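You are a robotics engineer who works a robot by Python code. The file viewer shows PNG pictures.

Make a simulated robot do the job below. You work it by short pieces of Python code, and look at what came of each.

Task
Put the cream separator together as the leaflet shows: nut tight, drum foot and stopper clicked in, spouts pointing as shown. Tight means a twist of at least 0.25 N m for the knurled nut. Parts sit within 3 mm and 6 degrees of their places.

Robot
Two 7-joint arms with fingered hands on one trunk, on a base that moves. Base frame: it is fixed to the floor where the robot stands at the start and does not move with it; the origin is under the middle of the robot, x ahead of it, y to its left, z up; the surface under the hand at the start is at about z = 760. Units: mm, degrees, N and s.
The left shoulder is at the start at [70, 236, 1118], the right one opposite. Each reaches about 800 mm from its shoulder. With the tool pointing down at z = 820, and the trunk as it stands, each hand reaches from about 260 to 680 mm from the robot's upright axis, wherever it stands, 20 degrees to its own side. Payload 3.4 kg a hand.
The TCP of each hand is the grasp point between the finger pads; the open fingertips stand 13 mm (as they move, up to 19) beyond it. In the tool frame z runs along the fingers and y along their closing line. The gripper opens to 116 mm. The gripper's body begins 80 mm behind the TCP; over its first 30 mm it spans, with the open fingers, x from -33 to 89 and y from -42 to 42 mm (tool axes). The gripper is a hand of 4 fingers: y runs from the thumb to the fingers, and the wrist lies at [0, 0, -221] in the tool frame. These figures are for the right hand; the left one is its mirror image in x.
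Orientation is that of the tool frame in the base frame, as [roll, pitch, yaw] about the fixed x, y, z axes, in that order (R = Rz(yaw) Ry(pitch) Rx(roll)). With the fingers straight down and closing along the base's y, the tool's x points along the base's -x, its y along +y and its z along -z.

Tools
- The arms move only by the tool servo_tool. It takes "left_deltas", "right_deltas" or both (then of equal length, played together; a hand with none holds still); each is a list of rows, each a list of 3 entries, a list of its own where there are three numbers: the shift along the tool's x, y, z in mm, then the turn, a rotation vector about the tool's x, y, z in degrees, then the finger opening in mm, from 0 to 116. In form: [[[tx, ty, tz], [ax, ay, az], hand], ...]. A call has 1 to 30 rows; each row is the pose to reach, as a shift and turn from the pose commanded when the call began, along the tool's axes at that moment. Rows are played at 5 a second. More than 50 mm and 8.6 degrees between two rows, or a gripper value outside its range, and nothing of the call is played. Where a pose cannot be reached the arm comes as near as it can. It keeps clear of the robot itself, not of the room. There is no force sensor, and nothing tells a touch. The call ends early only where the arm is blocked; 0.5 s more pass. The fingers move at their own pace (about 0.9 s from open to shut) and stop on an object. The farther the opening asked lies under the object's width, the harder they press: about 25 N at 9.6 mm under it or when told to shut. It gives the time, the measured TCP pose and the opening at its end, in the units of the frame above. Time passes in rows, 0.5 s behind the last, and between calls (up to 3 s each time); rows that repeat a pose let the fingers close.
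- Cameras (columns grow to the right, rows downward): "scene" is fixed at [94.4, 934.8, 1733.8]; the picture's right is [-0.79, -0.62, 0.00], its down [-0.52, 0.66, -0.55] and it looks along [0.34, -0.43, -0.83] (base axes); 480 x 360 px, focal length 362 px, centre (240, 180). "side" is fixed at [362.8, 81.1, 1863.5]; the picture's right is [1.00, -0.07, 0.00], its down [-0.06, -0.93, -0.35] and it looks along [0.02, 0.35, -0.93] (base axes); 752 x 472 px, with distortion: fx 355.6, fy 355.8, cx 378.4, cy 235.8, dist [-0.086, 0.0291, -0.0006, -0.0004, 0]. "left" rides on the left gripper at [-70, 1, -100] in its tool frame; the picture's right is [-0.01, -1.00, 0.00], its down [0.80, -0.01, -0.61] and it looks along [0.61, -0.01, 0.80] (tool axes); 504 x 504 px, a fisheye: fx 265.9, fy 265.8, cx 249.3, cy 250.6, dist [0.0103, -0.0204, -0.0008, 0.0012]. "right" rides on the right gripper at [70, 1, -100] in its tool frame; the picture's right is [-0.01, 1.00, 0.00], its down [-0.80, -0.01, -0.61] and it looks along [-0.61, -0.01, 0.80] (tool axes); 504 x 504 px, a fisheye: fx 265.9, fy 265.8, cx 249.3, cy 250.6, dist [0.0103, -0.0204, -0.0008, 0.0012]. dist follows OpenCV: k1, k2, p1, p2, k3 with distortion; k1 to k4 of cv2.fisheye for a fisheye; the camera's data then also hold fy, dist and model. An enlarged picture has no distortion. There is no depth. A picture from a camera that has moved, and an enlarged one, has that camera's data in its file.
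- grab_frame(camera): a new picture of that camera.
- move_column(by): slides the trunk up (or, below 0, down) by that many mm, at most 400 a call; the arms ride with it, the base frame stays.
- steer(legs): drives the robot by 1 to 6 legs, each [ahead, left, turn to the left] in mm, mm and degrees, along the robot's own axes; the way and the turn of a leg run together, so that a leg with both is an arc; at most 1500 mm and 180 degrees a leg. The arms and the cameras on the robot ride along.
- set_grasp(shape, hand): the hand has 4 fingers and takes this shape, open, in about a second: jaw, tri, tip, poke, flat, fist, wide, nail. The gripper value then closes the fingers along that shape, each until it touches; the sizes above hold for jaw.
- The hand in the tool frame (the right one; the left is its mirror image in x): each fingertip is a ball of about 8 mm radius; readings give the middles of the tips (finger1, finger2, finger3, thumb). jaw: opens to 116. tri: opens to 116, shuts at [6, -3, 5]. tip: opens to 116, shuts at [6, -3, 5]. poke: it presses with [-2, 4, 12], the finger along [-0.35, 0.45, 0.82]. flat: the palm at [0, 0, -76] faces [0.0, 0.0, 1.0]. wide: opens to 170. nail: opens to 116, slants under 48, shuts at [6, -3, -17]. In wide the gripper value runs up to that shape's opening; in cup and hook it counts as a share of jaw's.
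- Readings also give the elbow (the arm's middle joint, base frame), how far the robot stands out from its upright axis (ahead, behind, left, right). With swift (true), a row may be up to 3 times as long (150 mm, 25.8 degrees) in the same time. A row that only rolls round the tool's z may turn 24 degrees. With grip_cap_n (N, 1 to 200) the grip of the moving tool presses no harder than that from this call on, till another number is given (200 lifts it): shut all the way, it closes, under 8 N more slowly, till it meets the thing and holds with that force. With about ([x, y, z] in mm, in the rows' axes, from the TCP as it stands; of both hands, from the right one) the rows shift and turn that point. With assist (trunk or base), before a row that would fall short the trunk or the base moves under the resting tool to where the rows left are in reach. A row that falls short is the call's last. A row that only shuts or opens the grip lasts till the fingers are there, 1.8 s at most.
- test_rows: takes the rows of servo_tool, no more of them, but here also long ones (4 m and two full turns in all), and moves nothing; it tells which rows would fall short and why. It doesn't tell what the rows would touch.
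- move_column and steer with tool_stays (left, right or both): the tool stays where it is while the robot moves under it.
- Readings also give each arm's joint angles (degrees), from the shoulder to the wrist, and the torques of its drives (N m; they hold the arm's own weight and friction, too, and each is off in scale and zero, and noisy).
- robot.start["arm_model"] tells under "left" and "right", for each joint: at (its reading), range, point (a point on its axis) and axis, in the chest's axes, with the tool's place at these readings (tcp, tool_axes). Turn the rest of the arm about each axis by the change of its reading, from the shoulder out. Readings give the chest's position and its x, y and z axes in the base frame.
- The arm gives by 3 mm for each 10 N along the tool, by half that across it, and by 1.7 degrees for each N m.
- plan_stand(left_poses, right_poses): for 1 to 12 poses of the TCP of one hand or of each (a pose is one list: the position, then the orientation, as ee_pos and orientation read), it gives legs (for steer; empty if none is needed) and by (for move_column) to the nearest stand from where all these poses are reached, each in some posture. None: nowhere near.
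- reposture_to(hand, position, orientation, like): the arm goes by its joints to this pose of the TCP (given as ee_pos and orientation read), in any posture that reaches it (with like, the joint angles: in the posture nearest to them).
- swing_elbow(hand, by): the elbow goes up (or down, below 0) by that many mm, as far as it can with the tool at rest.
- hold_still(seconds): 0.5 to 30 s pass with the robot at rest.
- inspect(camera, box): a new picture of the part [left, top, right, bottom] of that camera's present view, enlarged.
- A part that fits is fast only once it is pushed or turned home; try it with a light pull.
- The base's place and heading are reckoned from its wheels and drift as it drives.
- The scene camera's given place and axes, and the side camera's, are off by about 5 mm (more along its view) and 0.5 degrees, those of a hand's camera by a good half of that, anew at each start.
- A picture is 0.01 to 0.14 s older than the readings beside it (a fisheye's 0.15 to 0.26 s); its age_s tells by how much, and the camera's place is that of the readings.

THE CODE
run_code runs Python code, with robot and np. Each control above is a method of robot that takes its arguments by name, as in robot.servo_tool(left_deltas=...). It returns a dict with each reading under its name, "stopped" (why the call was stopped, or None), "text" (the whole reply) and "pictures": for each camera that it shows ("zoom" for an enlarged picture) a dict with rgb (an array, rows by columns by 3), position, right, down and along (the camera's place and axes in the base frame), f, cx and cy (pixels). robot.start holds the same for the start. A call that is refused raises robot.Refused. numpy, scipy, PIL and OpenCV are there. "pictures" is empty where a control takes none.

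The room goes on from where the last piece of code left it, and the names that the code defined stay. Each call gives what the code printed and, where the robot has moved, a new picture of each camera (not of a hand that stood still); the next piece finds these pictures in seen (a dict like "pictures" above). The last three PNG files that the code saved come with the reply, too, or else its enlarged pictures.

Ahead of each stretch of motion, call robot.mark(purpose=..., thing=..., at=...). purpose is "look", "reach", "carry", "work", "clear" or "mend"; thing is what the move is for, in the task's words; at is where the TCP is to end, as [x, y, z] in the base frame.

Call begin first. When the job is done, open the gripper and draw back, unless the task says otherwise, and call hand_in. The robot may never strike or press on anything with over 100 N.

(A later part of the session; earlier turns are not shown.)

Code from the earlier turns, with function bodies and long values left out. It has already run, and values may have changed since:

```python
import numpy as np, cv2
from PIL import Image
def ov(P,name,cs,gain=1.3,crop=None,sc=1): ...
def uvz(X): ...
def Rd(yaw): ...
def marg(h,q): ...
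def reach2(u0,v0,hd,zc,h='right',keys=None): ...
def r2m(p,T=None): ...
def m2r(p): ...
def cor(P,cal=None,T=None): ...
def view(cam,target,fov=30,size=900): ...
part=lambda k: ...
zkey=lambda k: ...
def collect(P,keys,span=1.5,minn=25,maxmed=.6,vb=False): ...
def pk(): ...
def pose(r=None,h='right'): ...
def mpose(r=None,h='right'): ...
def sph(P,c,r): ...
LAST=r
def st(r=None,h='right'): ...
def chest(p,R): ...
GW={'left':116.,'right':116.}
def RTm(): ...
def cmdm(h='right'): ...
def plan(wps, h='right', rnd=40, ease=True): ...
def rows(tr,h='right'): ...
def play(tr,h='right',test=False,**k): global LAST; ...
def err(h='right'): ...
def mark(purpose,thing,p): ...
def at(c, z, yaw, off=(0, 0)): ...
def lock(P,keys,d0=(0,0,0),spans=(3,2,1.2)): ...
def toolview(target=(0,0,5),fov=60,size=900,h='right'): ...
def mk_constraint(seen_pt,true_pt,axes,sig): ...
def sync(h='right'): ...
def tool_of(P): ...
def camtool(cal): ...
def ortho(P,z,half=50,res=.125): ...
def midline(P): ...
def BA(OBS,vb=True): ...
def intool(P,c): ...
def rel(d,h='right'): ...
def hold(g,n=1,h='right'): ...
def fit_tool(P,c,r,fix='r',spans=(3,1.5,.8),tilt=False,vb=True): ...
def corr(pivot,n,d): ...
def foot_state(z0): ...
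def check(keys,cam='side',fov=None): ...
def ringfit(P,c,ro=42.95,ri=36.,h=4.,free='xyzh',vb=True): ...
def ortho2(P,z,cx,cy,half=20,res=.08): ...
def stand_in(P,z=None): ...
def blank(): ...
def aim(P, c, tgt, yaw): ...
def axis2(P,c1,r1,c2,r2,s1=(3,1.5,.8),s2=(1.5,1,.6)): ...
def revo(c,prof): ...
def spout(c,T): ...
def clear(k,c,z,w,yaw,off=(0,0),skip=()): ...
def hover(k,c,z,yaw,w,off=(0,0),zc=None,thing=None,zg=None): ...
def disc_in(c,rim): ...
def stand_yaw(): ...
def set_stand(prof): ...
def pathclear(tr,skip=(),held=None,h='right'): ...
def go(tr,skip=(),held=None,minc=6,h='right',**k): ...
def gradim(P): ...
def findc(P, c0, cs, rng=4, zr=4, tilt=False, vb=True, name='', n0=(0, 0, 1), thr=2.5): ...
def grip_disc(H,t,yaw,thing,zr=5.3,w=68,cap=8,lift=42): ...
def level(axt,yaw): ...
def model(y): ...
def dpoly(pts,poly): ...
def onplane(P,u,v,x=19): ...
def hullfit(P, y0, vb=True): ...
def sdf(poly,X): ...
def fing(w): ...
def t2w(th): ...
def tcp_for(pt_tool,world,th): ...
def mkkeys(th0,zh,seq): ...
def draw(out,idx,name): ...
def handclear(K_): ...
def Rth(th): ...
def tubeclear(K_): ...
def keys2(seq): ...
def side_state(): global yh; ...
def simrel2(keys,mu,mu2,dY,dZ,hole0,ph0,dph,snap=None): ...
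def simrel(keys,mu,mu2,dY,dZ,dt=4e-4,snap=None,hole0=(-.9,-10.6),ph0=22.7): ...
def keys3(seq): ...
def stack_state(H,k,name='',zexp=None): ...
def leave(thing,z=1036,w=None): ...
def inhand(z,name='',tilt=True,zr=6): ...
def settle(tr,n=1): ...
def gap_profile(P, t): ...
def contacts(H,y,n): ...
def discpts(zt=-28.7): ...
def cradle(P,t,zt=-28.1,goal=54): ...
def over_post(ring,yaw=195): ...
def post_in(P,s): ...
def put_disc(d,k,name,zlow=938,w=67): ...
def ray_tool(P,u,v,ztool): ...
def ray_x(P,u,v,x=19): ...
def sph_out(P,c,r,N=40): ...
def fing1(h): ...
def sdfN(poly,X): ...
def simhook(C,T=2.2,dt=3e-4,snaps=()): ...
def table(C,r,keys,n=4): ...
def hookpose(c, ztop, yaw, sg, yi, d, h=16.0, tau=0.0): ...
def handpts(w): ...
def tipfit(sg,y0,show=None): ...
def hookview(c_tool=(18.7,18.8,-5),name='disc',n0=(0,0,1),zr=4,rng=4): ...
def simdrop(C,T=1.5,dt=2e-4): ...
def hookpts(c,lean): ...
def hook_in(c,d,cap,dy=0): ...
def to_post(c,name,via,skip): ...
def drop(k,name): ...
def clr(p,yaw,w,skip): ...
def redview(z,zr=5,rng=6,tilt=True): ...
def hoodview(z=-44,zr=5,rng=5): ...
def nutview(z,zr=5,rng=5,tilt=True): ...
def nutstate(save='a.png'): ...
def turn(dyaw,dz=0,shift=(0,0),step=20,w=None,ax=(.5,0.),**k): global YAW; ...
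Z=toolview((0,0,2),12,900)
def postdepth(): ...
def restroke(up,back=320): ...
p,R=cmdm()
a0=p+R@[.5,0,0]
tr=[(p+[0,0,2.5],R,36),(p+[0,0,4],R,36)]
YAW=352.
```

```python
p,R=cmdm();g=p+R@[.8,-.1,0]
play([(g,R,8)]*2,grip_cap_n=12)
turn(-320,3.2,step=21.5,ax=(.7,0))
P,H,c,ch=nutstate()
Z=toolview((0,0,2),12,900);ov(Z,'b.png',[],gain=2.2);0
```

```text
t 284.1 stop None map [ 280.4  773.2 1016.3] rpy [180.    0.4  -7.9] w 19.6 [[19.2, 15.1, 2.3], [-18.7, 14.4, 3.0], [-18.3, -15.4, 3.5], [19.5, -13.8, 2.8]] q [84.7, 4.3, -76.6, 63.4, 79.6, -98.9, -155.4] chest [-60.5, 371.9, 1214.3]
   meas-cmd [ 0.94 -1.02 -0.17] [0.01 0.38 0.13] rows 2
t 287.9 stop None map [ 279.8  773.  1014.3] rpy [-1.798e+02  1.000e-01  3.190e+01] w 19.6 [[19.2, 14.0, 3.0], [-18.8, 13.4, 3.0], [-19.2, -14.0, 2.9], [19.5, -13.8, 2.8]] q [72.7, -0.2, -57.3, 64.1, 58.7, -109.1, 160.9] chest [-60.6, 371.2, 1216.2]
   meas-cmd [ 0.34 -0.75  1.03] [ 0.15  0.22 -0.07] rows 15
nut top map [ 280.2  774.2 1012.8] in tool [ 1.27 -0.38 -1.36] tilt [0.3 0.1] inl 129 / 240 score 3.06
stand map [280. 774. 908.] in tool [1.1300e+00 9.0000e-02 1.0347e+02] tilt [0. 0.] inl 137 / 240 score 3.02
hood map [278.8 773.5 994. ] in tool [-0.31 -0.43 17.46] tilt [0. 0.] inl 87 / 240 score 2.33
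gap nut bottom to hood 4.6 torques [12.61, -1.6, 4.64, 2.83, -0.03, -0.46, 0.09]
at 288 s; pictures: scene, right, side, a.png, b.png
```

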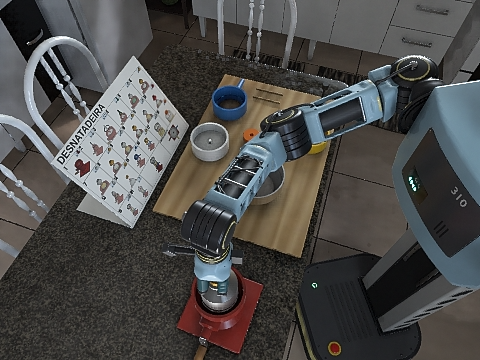

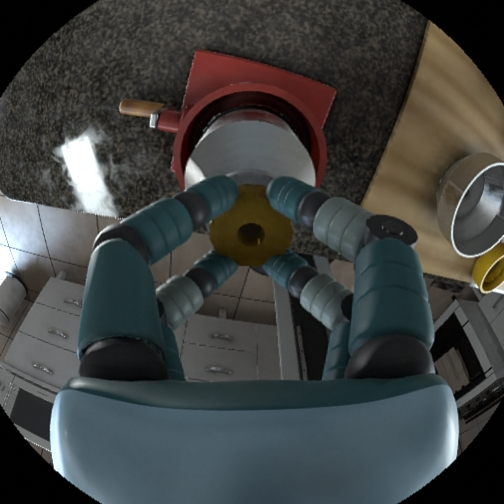

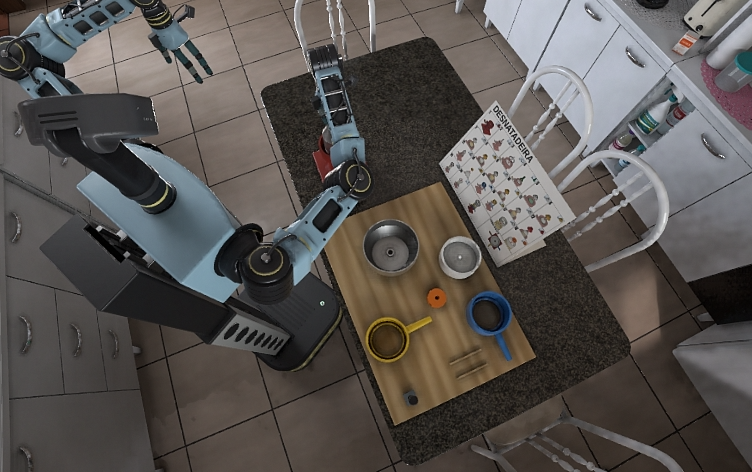

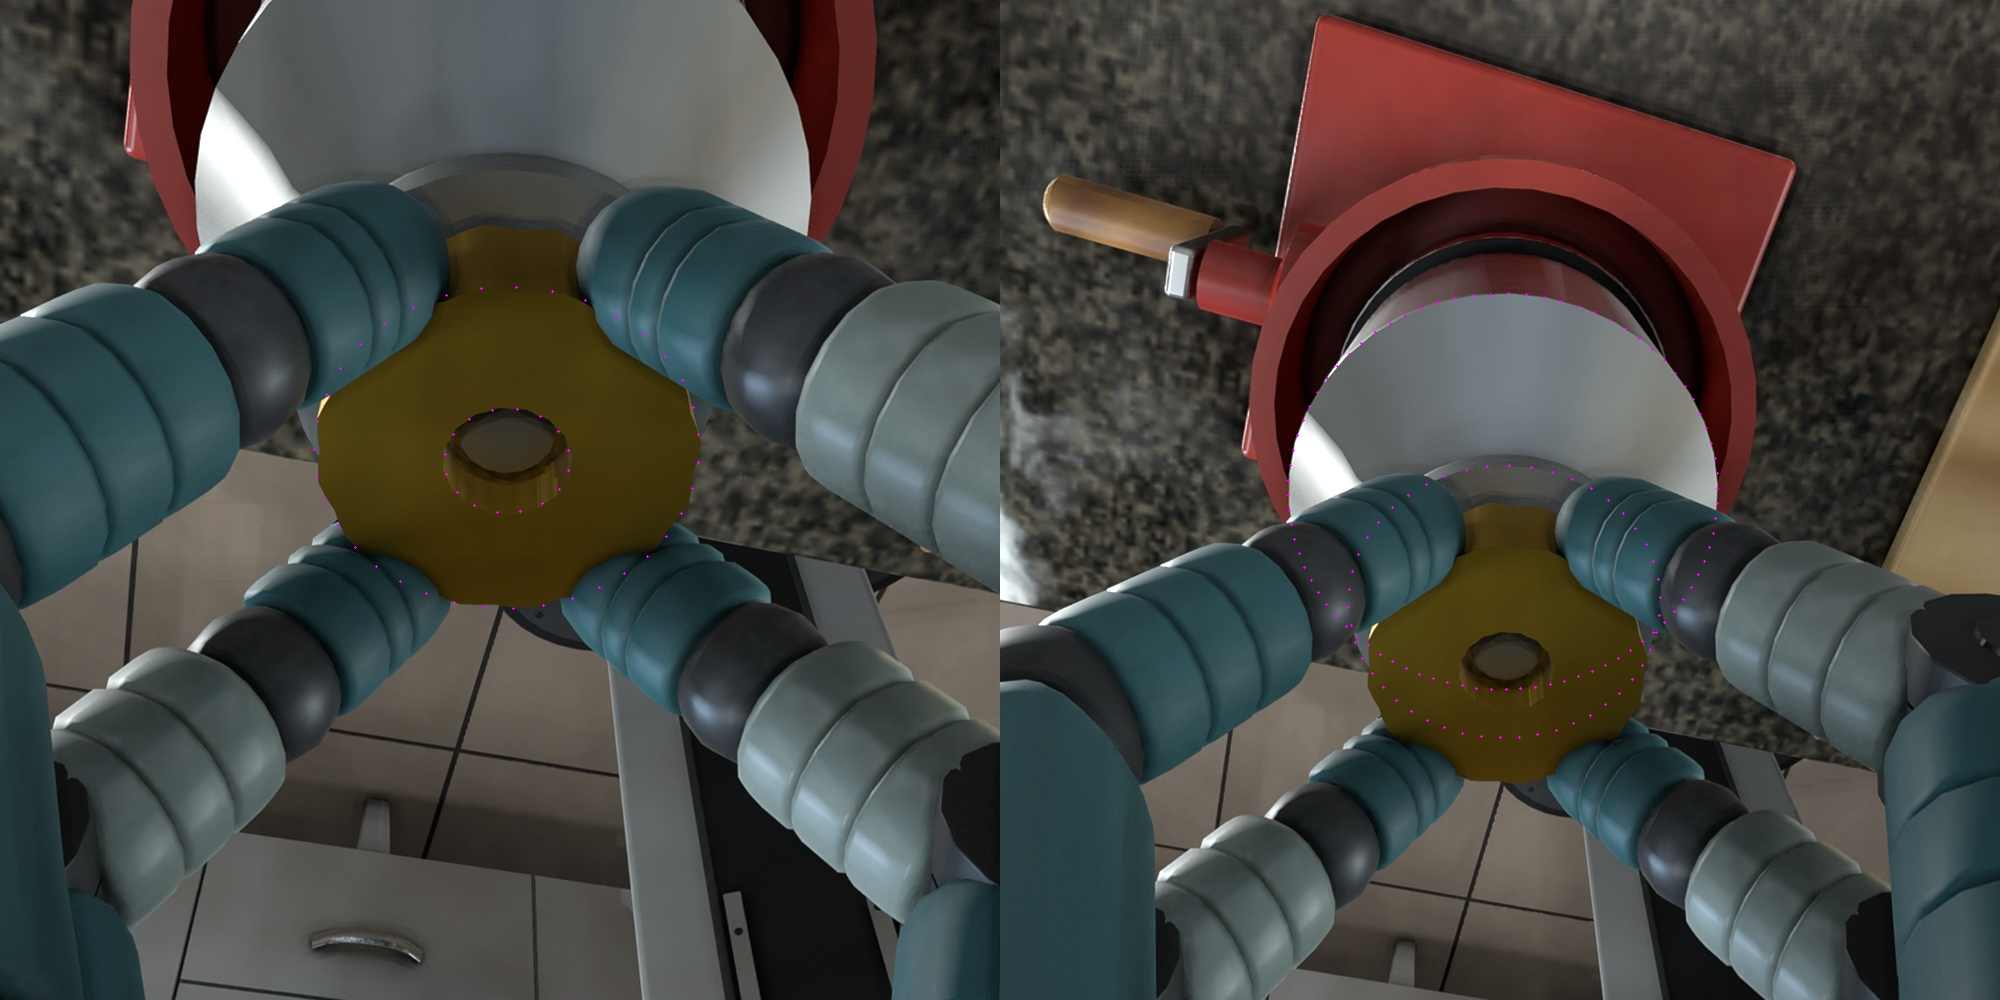

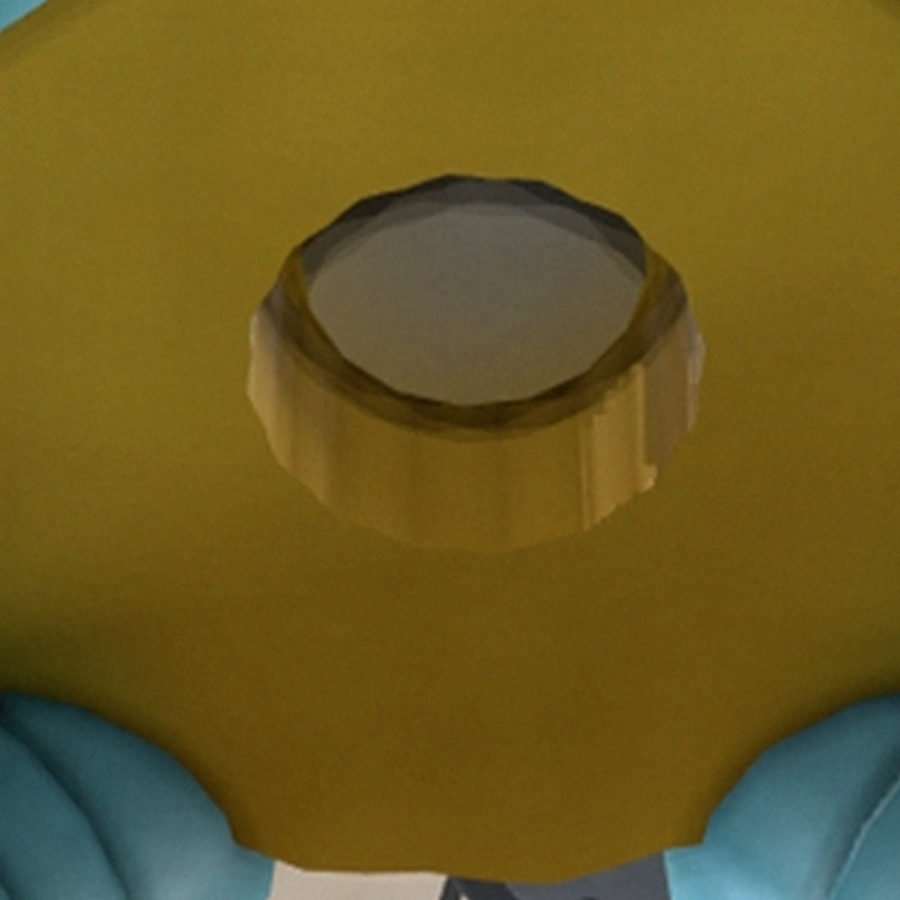

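```python
def rewind(up=1.0,w=36,to=352.):
    global YAW
    p0,R0=cmdm();ax=np.array([.7,0,0]);a0=p0+R0@ax;d=to-YAW;n=int(np.ceil(abs(d)/23.6))
    tr=[(p0+[0,0,up*.5],R0,w),(p0+[0,0,up],R0,w)]
    for i in range(1,n+1):
        R=Rd(YAW+d*i/n);tr.append((a0+[0,0,up]-R@ax,R,w))
    YAW=to;return play(tr)
mark('work','knurled nut',cmdm()[0])
rewind(0.5)
play(hold(8,2),grip_cap_n=12)
turn(-320,1.4,step=21.5,ax=(.7,0))
o=nutstate()
Z=toolview((0,0,2),12,900);Image.fromarray(Z['rgb']).save('b.png')
```

```text
t 292.6 stop None map [ 279.4  773.1 1013.7] rpy [ 1.795e+02  1.000e-01 -7.900e+00] w 35.3 [[19.7, 25.6, 4.2], [-19.1, 26.6, 5.6], [-18.6, -25.5, 4.8], [18.2, -26.6, 5.1]] q [84.9, 4.0, -77.5, 62.8, 80.0, -98.5, -155.5] chest [-59.5, 370.8, 1215.0]
   meas-cmd [-0.06 -1.12 -0.07] [-0.53  0.15  0.13] rows 16
t 293.7 stop None map [ 279.7  773.3 1012.9] rpy [ 1.797e+02  1.000e-01 -8.100e+00] w 14.8 [[19.3, 15.3, 4.2], [-18.9, 13.6, 4.6], [-18.9, -14.0, 4.2], [18.7, -12.6, 3.8]] q [84.8, 4.0, -77.5, 62.8, 79.9, -98.5, -155.3] chest [-59.2, 371.1, 1214.9]
   meas-cmd [ 0.24 -0.92 -0.87] [-0.33  0.12 -0.07] rows 2
t 297.4 stop None map [ 279.9  774.2 1011.5] rpy [-180.     0.2   32.2] w 14.0 [[19.2, 14.2, 4.1], [-18.7, 13.6, 3.8], [-18.5, -14.3, 4.8], [18.7, -12.6, 3.8]] q [72.8, -0.3, -57.4, 63.7, 58.7, -109.1, 160.5] chest [-61.3, 373.1, 1215.0]
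   meas-cmd [ 0.35  0.45 -0.87] [-0.07  0.2   0.23] rows 15
nut top map [ 279.7  774.  1011.9] in tool [ 1.02  0.18 -1.74] tilt [0.6 0.1] inl 125 / 240 score 3.10
stand map [279.3 774.  908.8] in tool [  1.19   0.47 101.33] tilt [0. 0.] inl 137 / 240 score 2.99
hood map [278.2 773.5 994.7] in tool [-0.44 -0.09 15.47] tilt [0. 0.] inl 81 / 240 score 2.40
gap nut bottom to hood 3.0 torques [13.71, -0.95, 5.76, 2.89, -0.56, -0.35, 0.0]
at 297 s; pictures: scene, right, side, a.png, b.png
```

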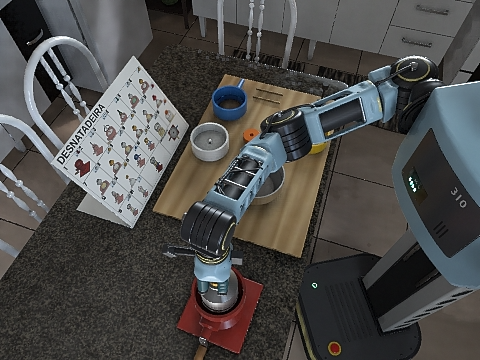

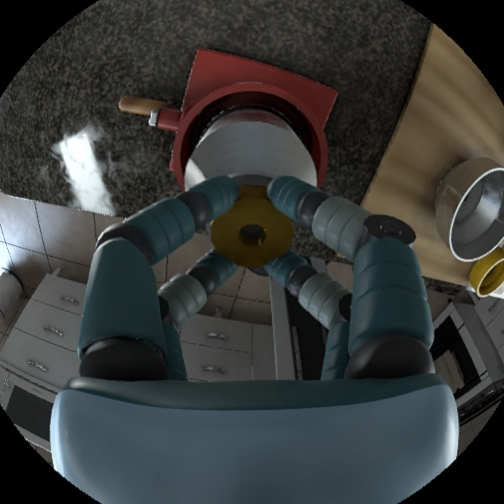

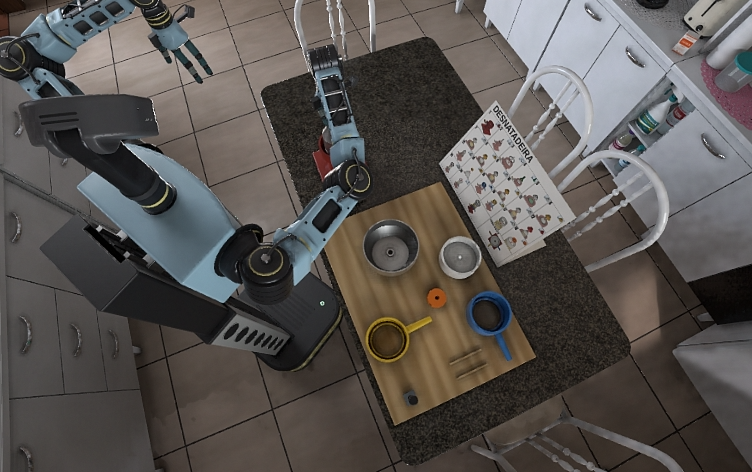

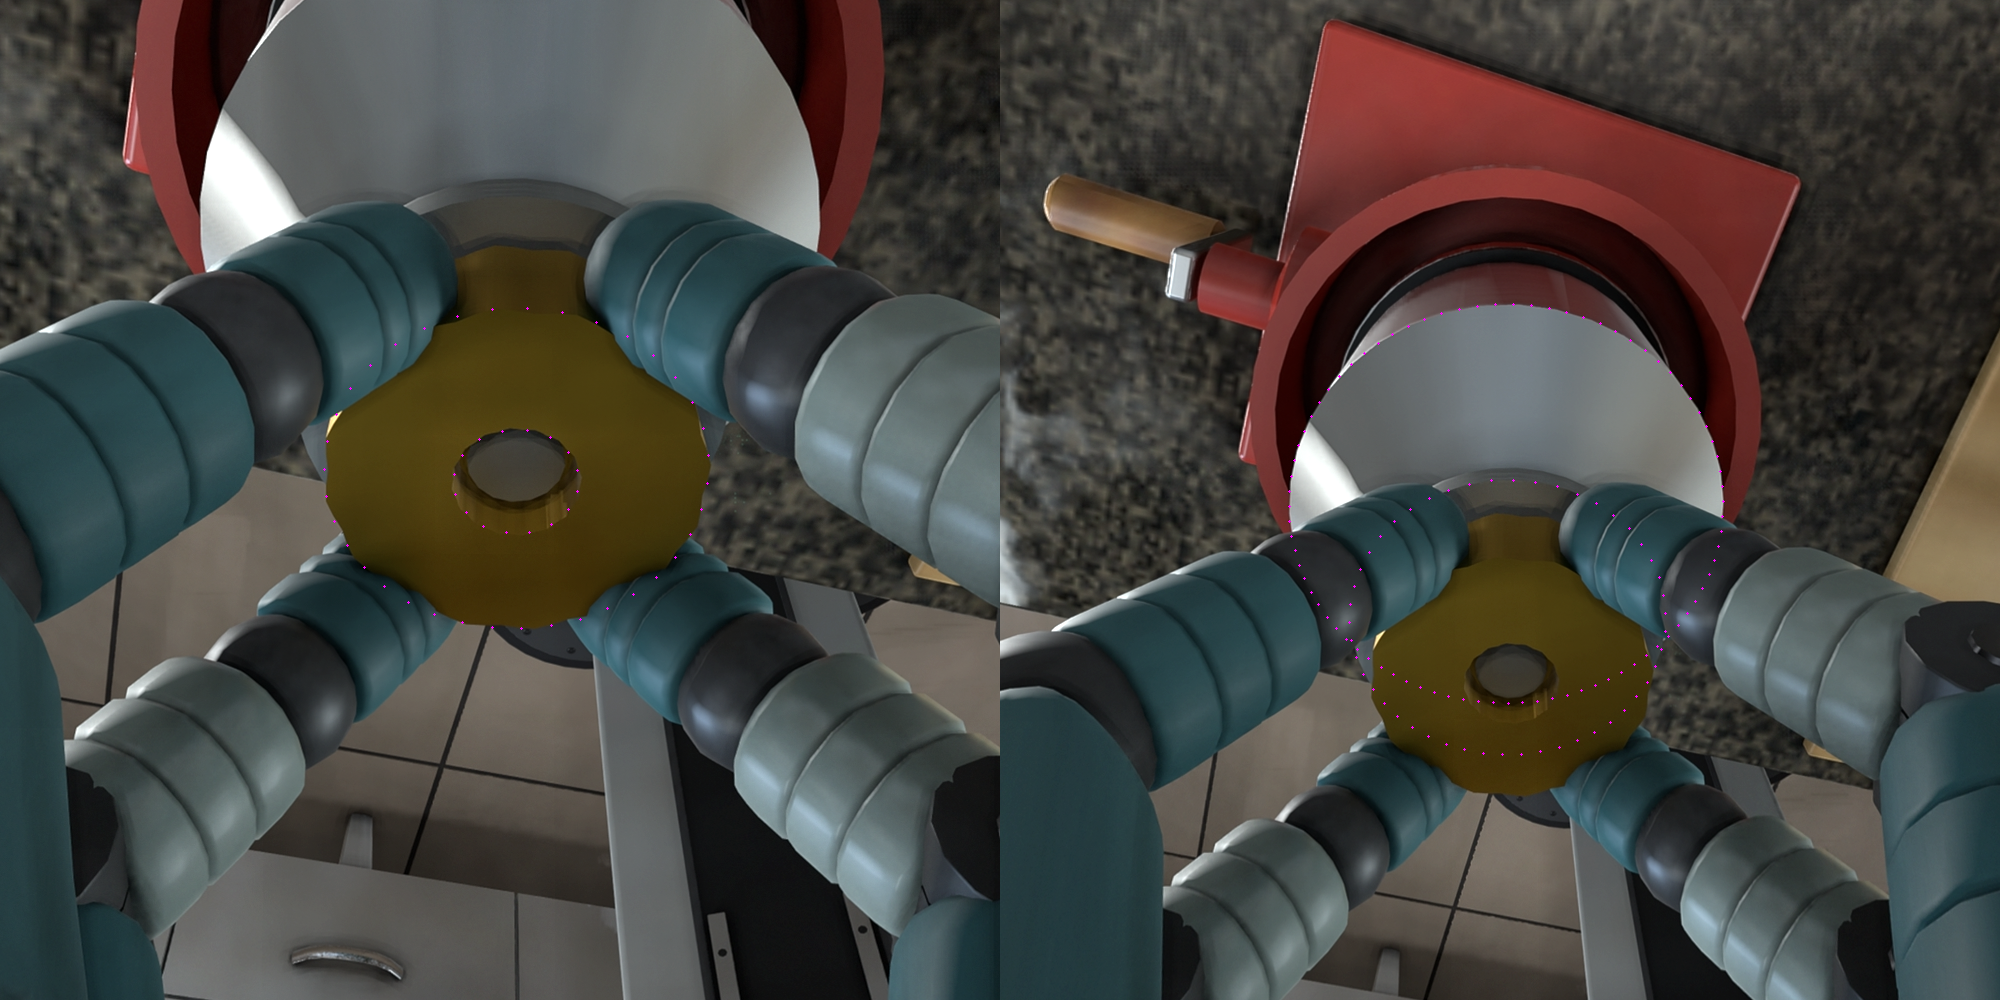

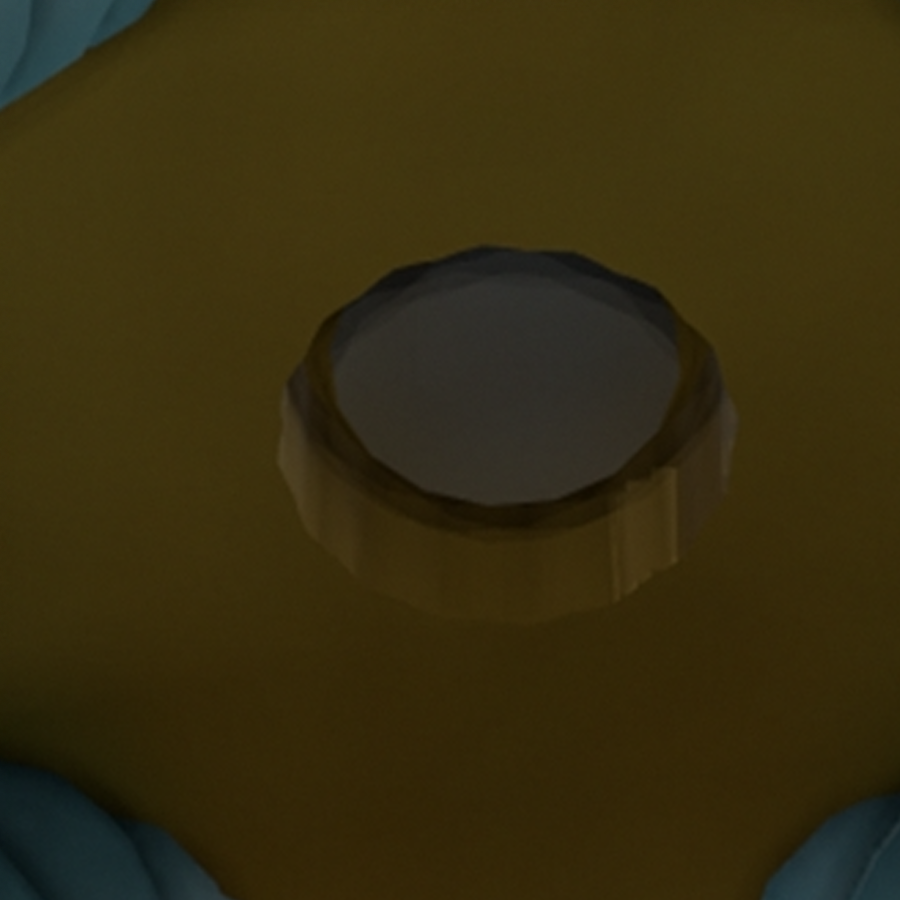

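```python
mark('work','knurled nut',cmdm()[0])
rewind(1.0)
play(hold(8,2),grip_cap_n=12)
turn(-320,1.4,step=21.5,ax=(.7,0))
o=nutstate()
Z=toolview((0,0,2),12,900);Image.fromarray(Z['rgb']).save('b.png')
```

```text
t 302.1 stop None map [ 280.3  773.3 1012.7] rpy [ 1.797e+02  1.000e-01 -7.900e+00] w 37.9 [[19.6, 25.8, 3.9], [-19.3, 26.3, 3.8], [-19.4, -25.2, 3.7], [19.2, -25.8, 3.8]] q [85.6, 4.2, -78.4, 63.0, 80.9, -98.1, -155.3] chest [-59.0, 371.8, 1213.7]
   meas-cmd [ 0.84 -0.93 -0.67] [-0.33  0.12  0.13] rows 16
t 303.7 stop None map [ 280.6  773.2 1012.4] rpy [179.8   0.2  -8.1] w 18.8 [[19.0, 14.8, 4.0], [-19.0, 13.9, 3.1], [-19.8, -15.7, 4.1], [19.0, -14.8, 3.3]] q [85.6, 4.1, -78.4, 62.9, 81.0, -98.1, -155.1] chest [-58.7, 371.8, 1213.6]
   meas-cmd [ 1.14 -0.93 -0.97] [-0.22  0.21 -0.07] rows 2
t 307.5 stop None map [ 280.1  773.6 1011.5] rpy [-180.     0.2   32. ] w 18.1 [[18.8, 13.7, 4.1], [-19.0, 13.9, 3.1], [-18.8, -15.1, 2.7], [19.0, -14.8, 3.3]] q [73.7, -0.2, -58.5, 63.4, 59.9, -108.7, 161.0] chest [-60.0, 372.0, 1212.5]
   meas-cmd [ 0.55 -0.16 -0.47] [-0.07  0.2   0.03] rows 15
nut top map [ 279.8  774.2 1010.5] in tool [ 1.05 -0.09 -0.12] tilt [0.8 0.2] inl 124 / 240 score 3.05
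stand map [279.4 774.  909. ] in tool [  1.13   0.14 101.38] tilt [0. 0.] inl 140 / 240 score 3.03
hood map [278.3 773.6 994.8] in tool [-0.41 -0.33 15.57] tilt [0. 0.] inl 83 / 240 score 2.49
gap nut bottom to hood 1.5 torques [15.29, -2.29, 6.14, 3.18, -0.07, 0.32, 0.03]
at 307 s; pictures: scene, right, side, a.png, b.png
```

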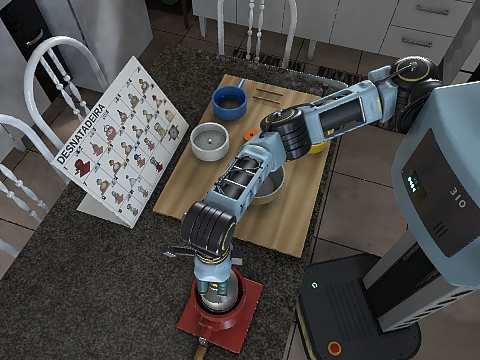

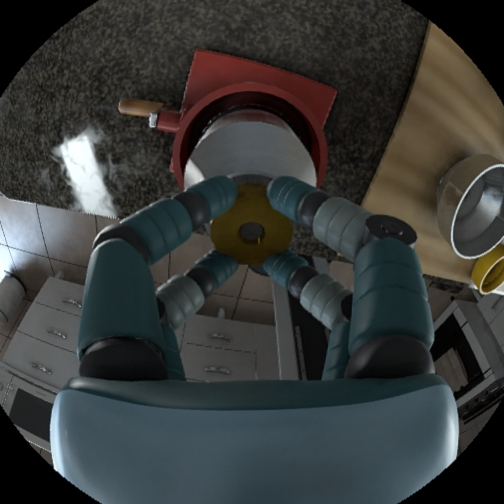

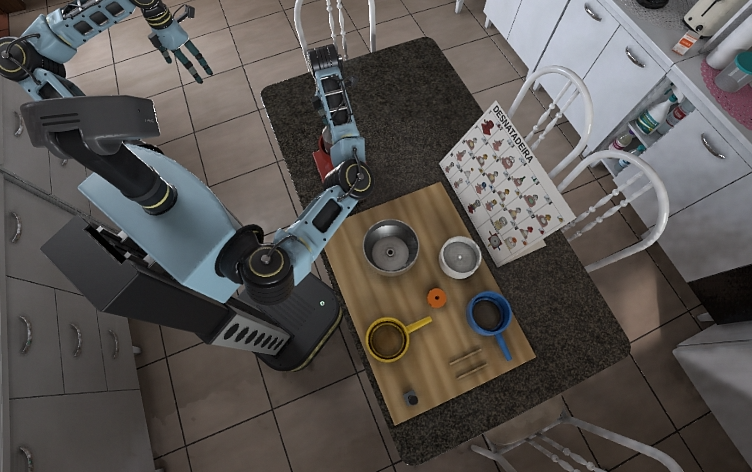

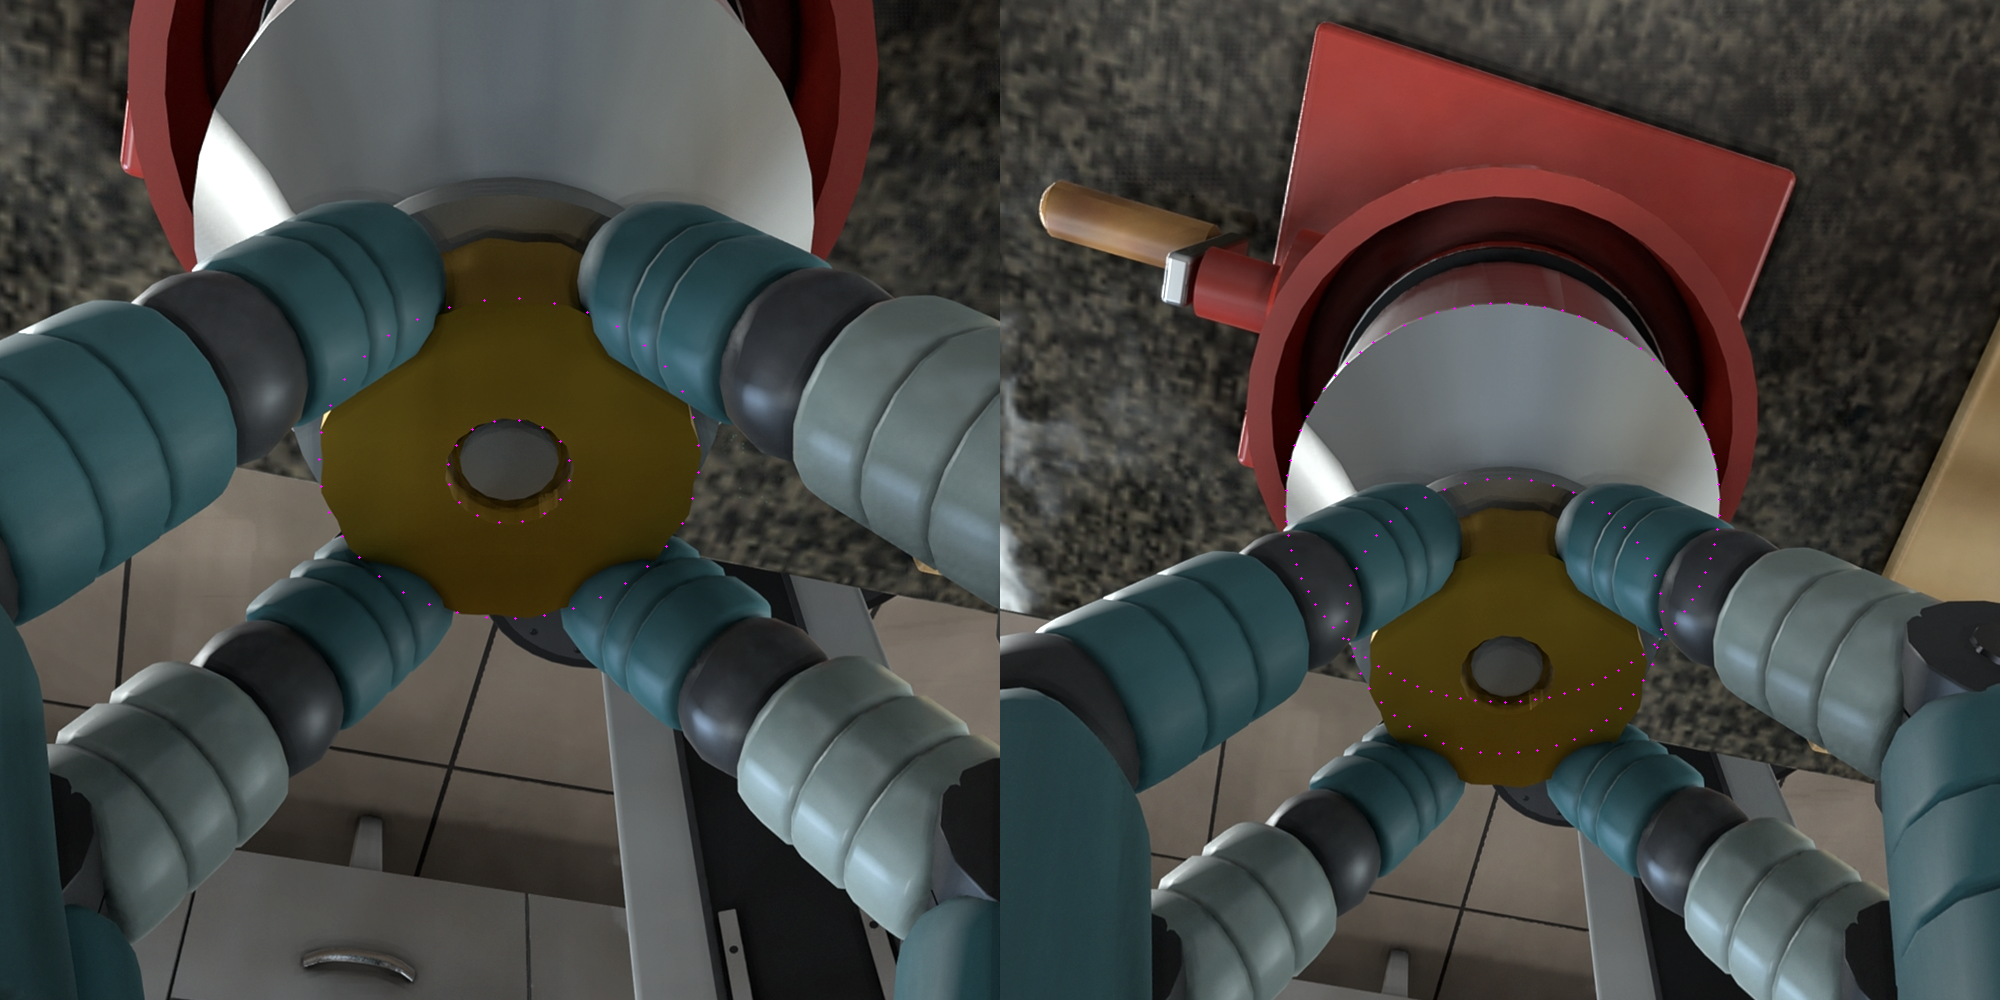

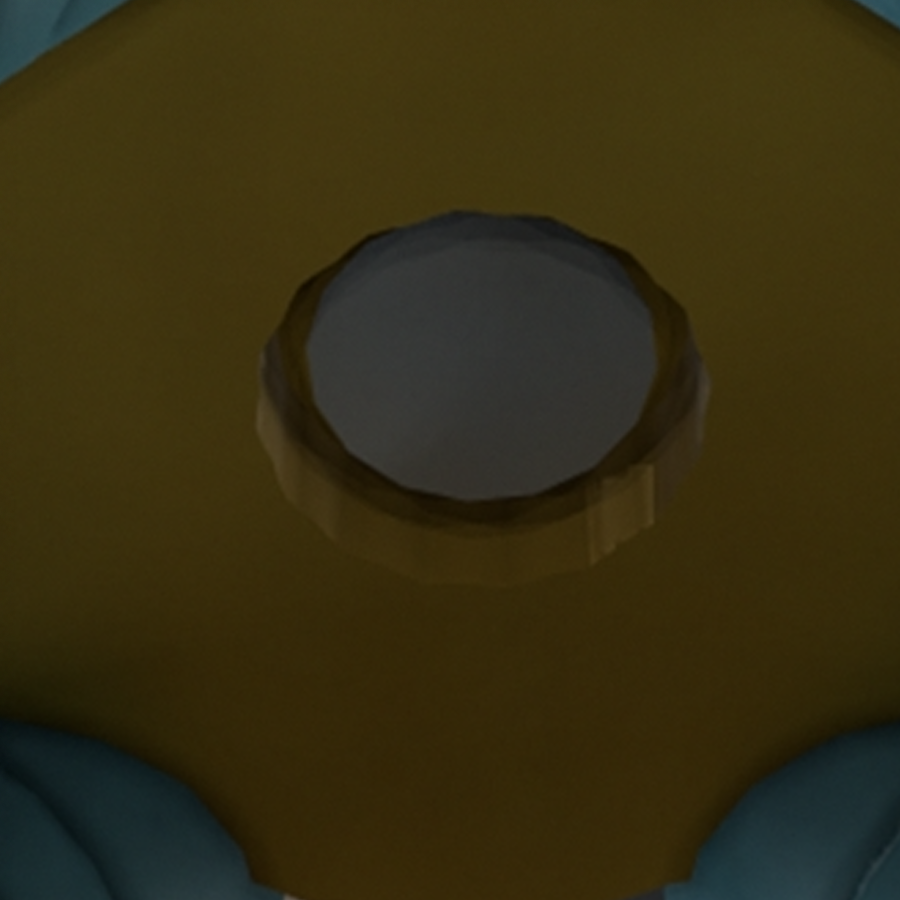

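```python
mark('work','knurled nut',cmdm()[0])
rewind(0.6)
play(hold(0,2),grip_cap_n=200)
S0=robot.inspect(camera='scene',box=[165,265,275,360])['pictures']['zoom']['rgb']
TQ=[]
for d in (-150,-44,-44,-44,-38):
    turn(d,1.2*abs(d)/320,step=22,ax=(.7,0))
    tq=LAST['right_joint torques'][6];TQ.append((YAW,tq,err('right')[1][2].round(2)));print(TQ[-1])
    if abs(tq)>0.2: break
o=nutstate()
Z=toolview((0,0,2),12,900)
S1=robot.inspect(camera='scene',box=[165,265,275,360])['pictures']['zoom']['rgb']
Image.fromarray(Z['rgb']).save('b.png');Image.fromarray(np.hstack([S0,S1])).save('c.png')
```

```text
t 312.2 stop None map [ 279.9  775.  1013.5] rpy [180.    0.4  -7.8] w 36.4 [[19.2, 26.1, 4.7], [-19.6, 25.8, 4.3], [-18.7, -26.2, 5.6], [18.4, -26.5, 4.6]] q [85.5, 4.4, -78.4, 63.1, 81.1, -97.7, -155.3] chest [-59.6, 371.5, 1213.9]
   meas-cmd [0.46 0.78 0.93] [0.01 0.38 0.23] rows 16
t 313.9 stop None map [ 278.   773.2 1012.6] rpy [179.8   0.2  -7.9] w 14.5 [[18.9, 14.2, 4.3], [-19.2, 10.7, 3.4], [-20.0, -12.4, 3.7], [19.3, -13.9, 3.8]] q [85.5, 4.3, -78.4, 63.2, 81.0, -97.9, -155.0] chest [-59.7, 371.7, 1213.9]
   meas-cmd [-1.46 -1.    0.03] [-0.22  0.21  0.13] rows 2
t 316.0 stop None map [ 280.5  775.4 1011.5] rpy [-179.9   -0.2 -158.1] w 14.9 [[18.9, 14.2, 4.3], [-18.9, 9.0, 3.2], [-19.6, -11.0, 2.5], [20.2, -13.6, 2.9]] q [81.2, 3.3, -71.8, 63.0, 74.0, -101.3, -6.2] chest [-60.2, 372.8, 1215.2]
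   meas-cmd [-0.28  1.11 -0.51] [-0.12  0.17 -0.07] rows 7
(202.0, -0.04, np.float64(-0.07))
t 317.0 stop None map [ 280.9  774.7 1011.3] rpy [-180.    -0.2  157.9] w 14.9 [[18.9, 14.2, 4.3], [-18.9, 9.0, 3.2], [-19.6, -11.0, 2.5], [20.2, -13.6, 2.9]] q [80.2, 3.0, -69.7, 63.2, 72.0, -102.6, 37.5] chest [-59.3, 372.3, 1213.6]
   meas-cmd [ 0.12  0.93 -0.54] [ 0.03  0.17 -0.07] rows 2
(158.0, -0.04, np.float64(-0.07))
t 318.1 stop None map [ 281.2  771.1 1010.6] rpy [-179.5   -0.2  114.2] w 15.0 [[19.0, 13.6, 3.4], [-18.9, 9.0, 3.2], [-19.6, -11.0, 2.5], [20.2, -13.6, 2.9]] q [77.5, 2.2, -65.4, 63.5, 67.8, -104.9, 80.6] chest [-59.1, 370.5, 1212.6]
   meas-cmd [ 0.84 -2.3  -1.07] [0.02 0.56 0.23] rows 2
(114.0, -0.04, np.float64(0.23))
t 319.2 stop None map [ 281.1  770.9 1010.5] rpy [-1.796e+02 -1.000e-01  7.040e+01] w 14.9 [[19.0, 13.6, 3.4], [-18.9, 9.0, 3.2], [-19.6, -11.0, 2.5], [20.2, -13.6, 2.9]] q [75.8, 1.6, -62.9, 64.1, 64.7, -106.2, 124.1] chest [-59.0, 371.2, 1213.2]
   meas-cmd [ 1.27 -2.48 -1.01] [0.18 0.32 0.43] rows 2
(70.0, -0.07, np.float64(0.43))
t 320.3 stop None map [ 278.2  771.9 1010.4] rpy [-1.799e+02  1.000e-01  3.230e+01] w 14.9 [[19.0, 13.6, 3.4], [-18.9, 9.0, 3.2], [-19.6, -11.0, 2.5], [20.2, -13.6, 2.9]] q [73.5, 0.4, -59.5, 64.1, 60.7, -107.9, 161.3] chest [-60.3, 371.3, 1216.1]
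   meas-cmd [-1.27 -1.84 -0.97] [0.07 0.17 0.33] rows 2
(32.0, 0.02, np.float64(0.33))
nut top map [ 278.9  773.8 1009.3] in tool [ 2.59 -0.59  1.46] tilt [-0.4 -0. ] inl 126 / 240 score 3.33
stand map [278.9 773.7 910. ] in tool [  2.62  -0.17 100.73] tilt [0. 0.] inl 138 / 240 score 3.03
hood map [277.7 773.3 996. ] in tool [ 1.3  -0.73 14.78] tilt [0. 0.] inl 92 / 240 score 2.66
gap nut bottom to hood -0.9 torques [16.18, -2.32, 7.08, 3.4, -0.71, 1.12, 0.02]
at 320 s; pictures: scene, right, side, a.png, b.png, c.png
```

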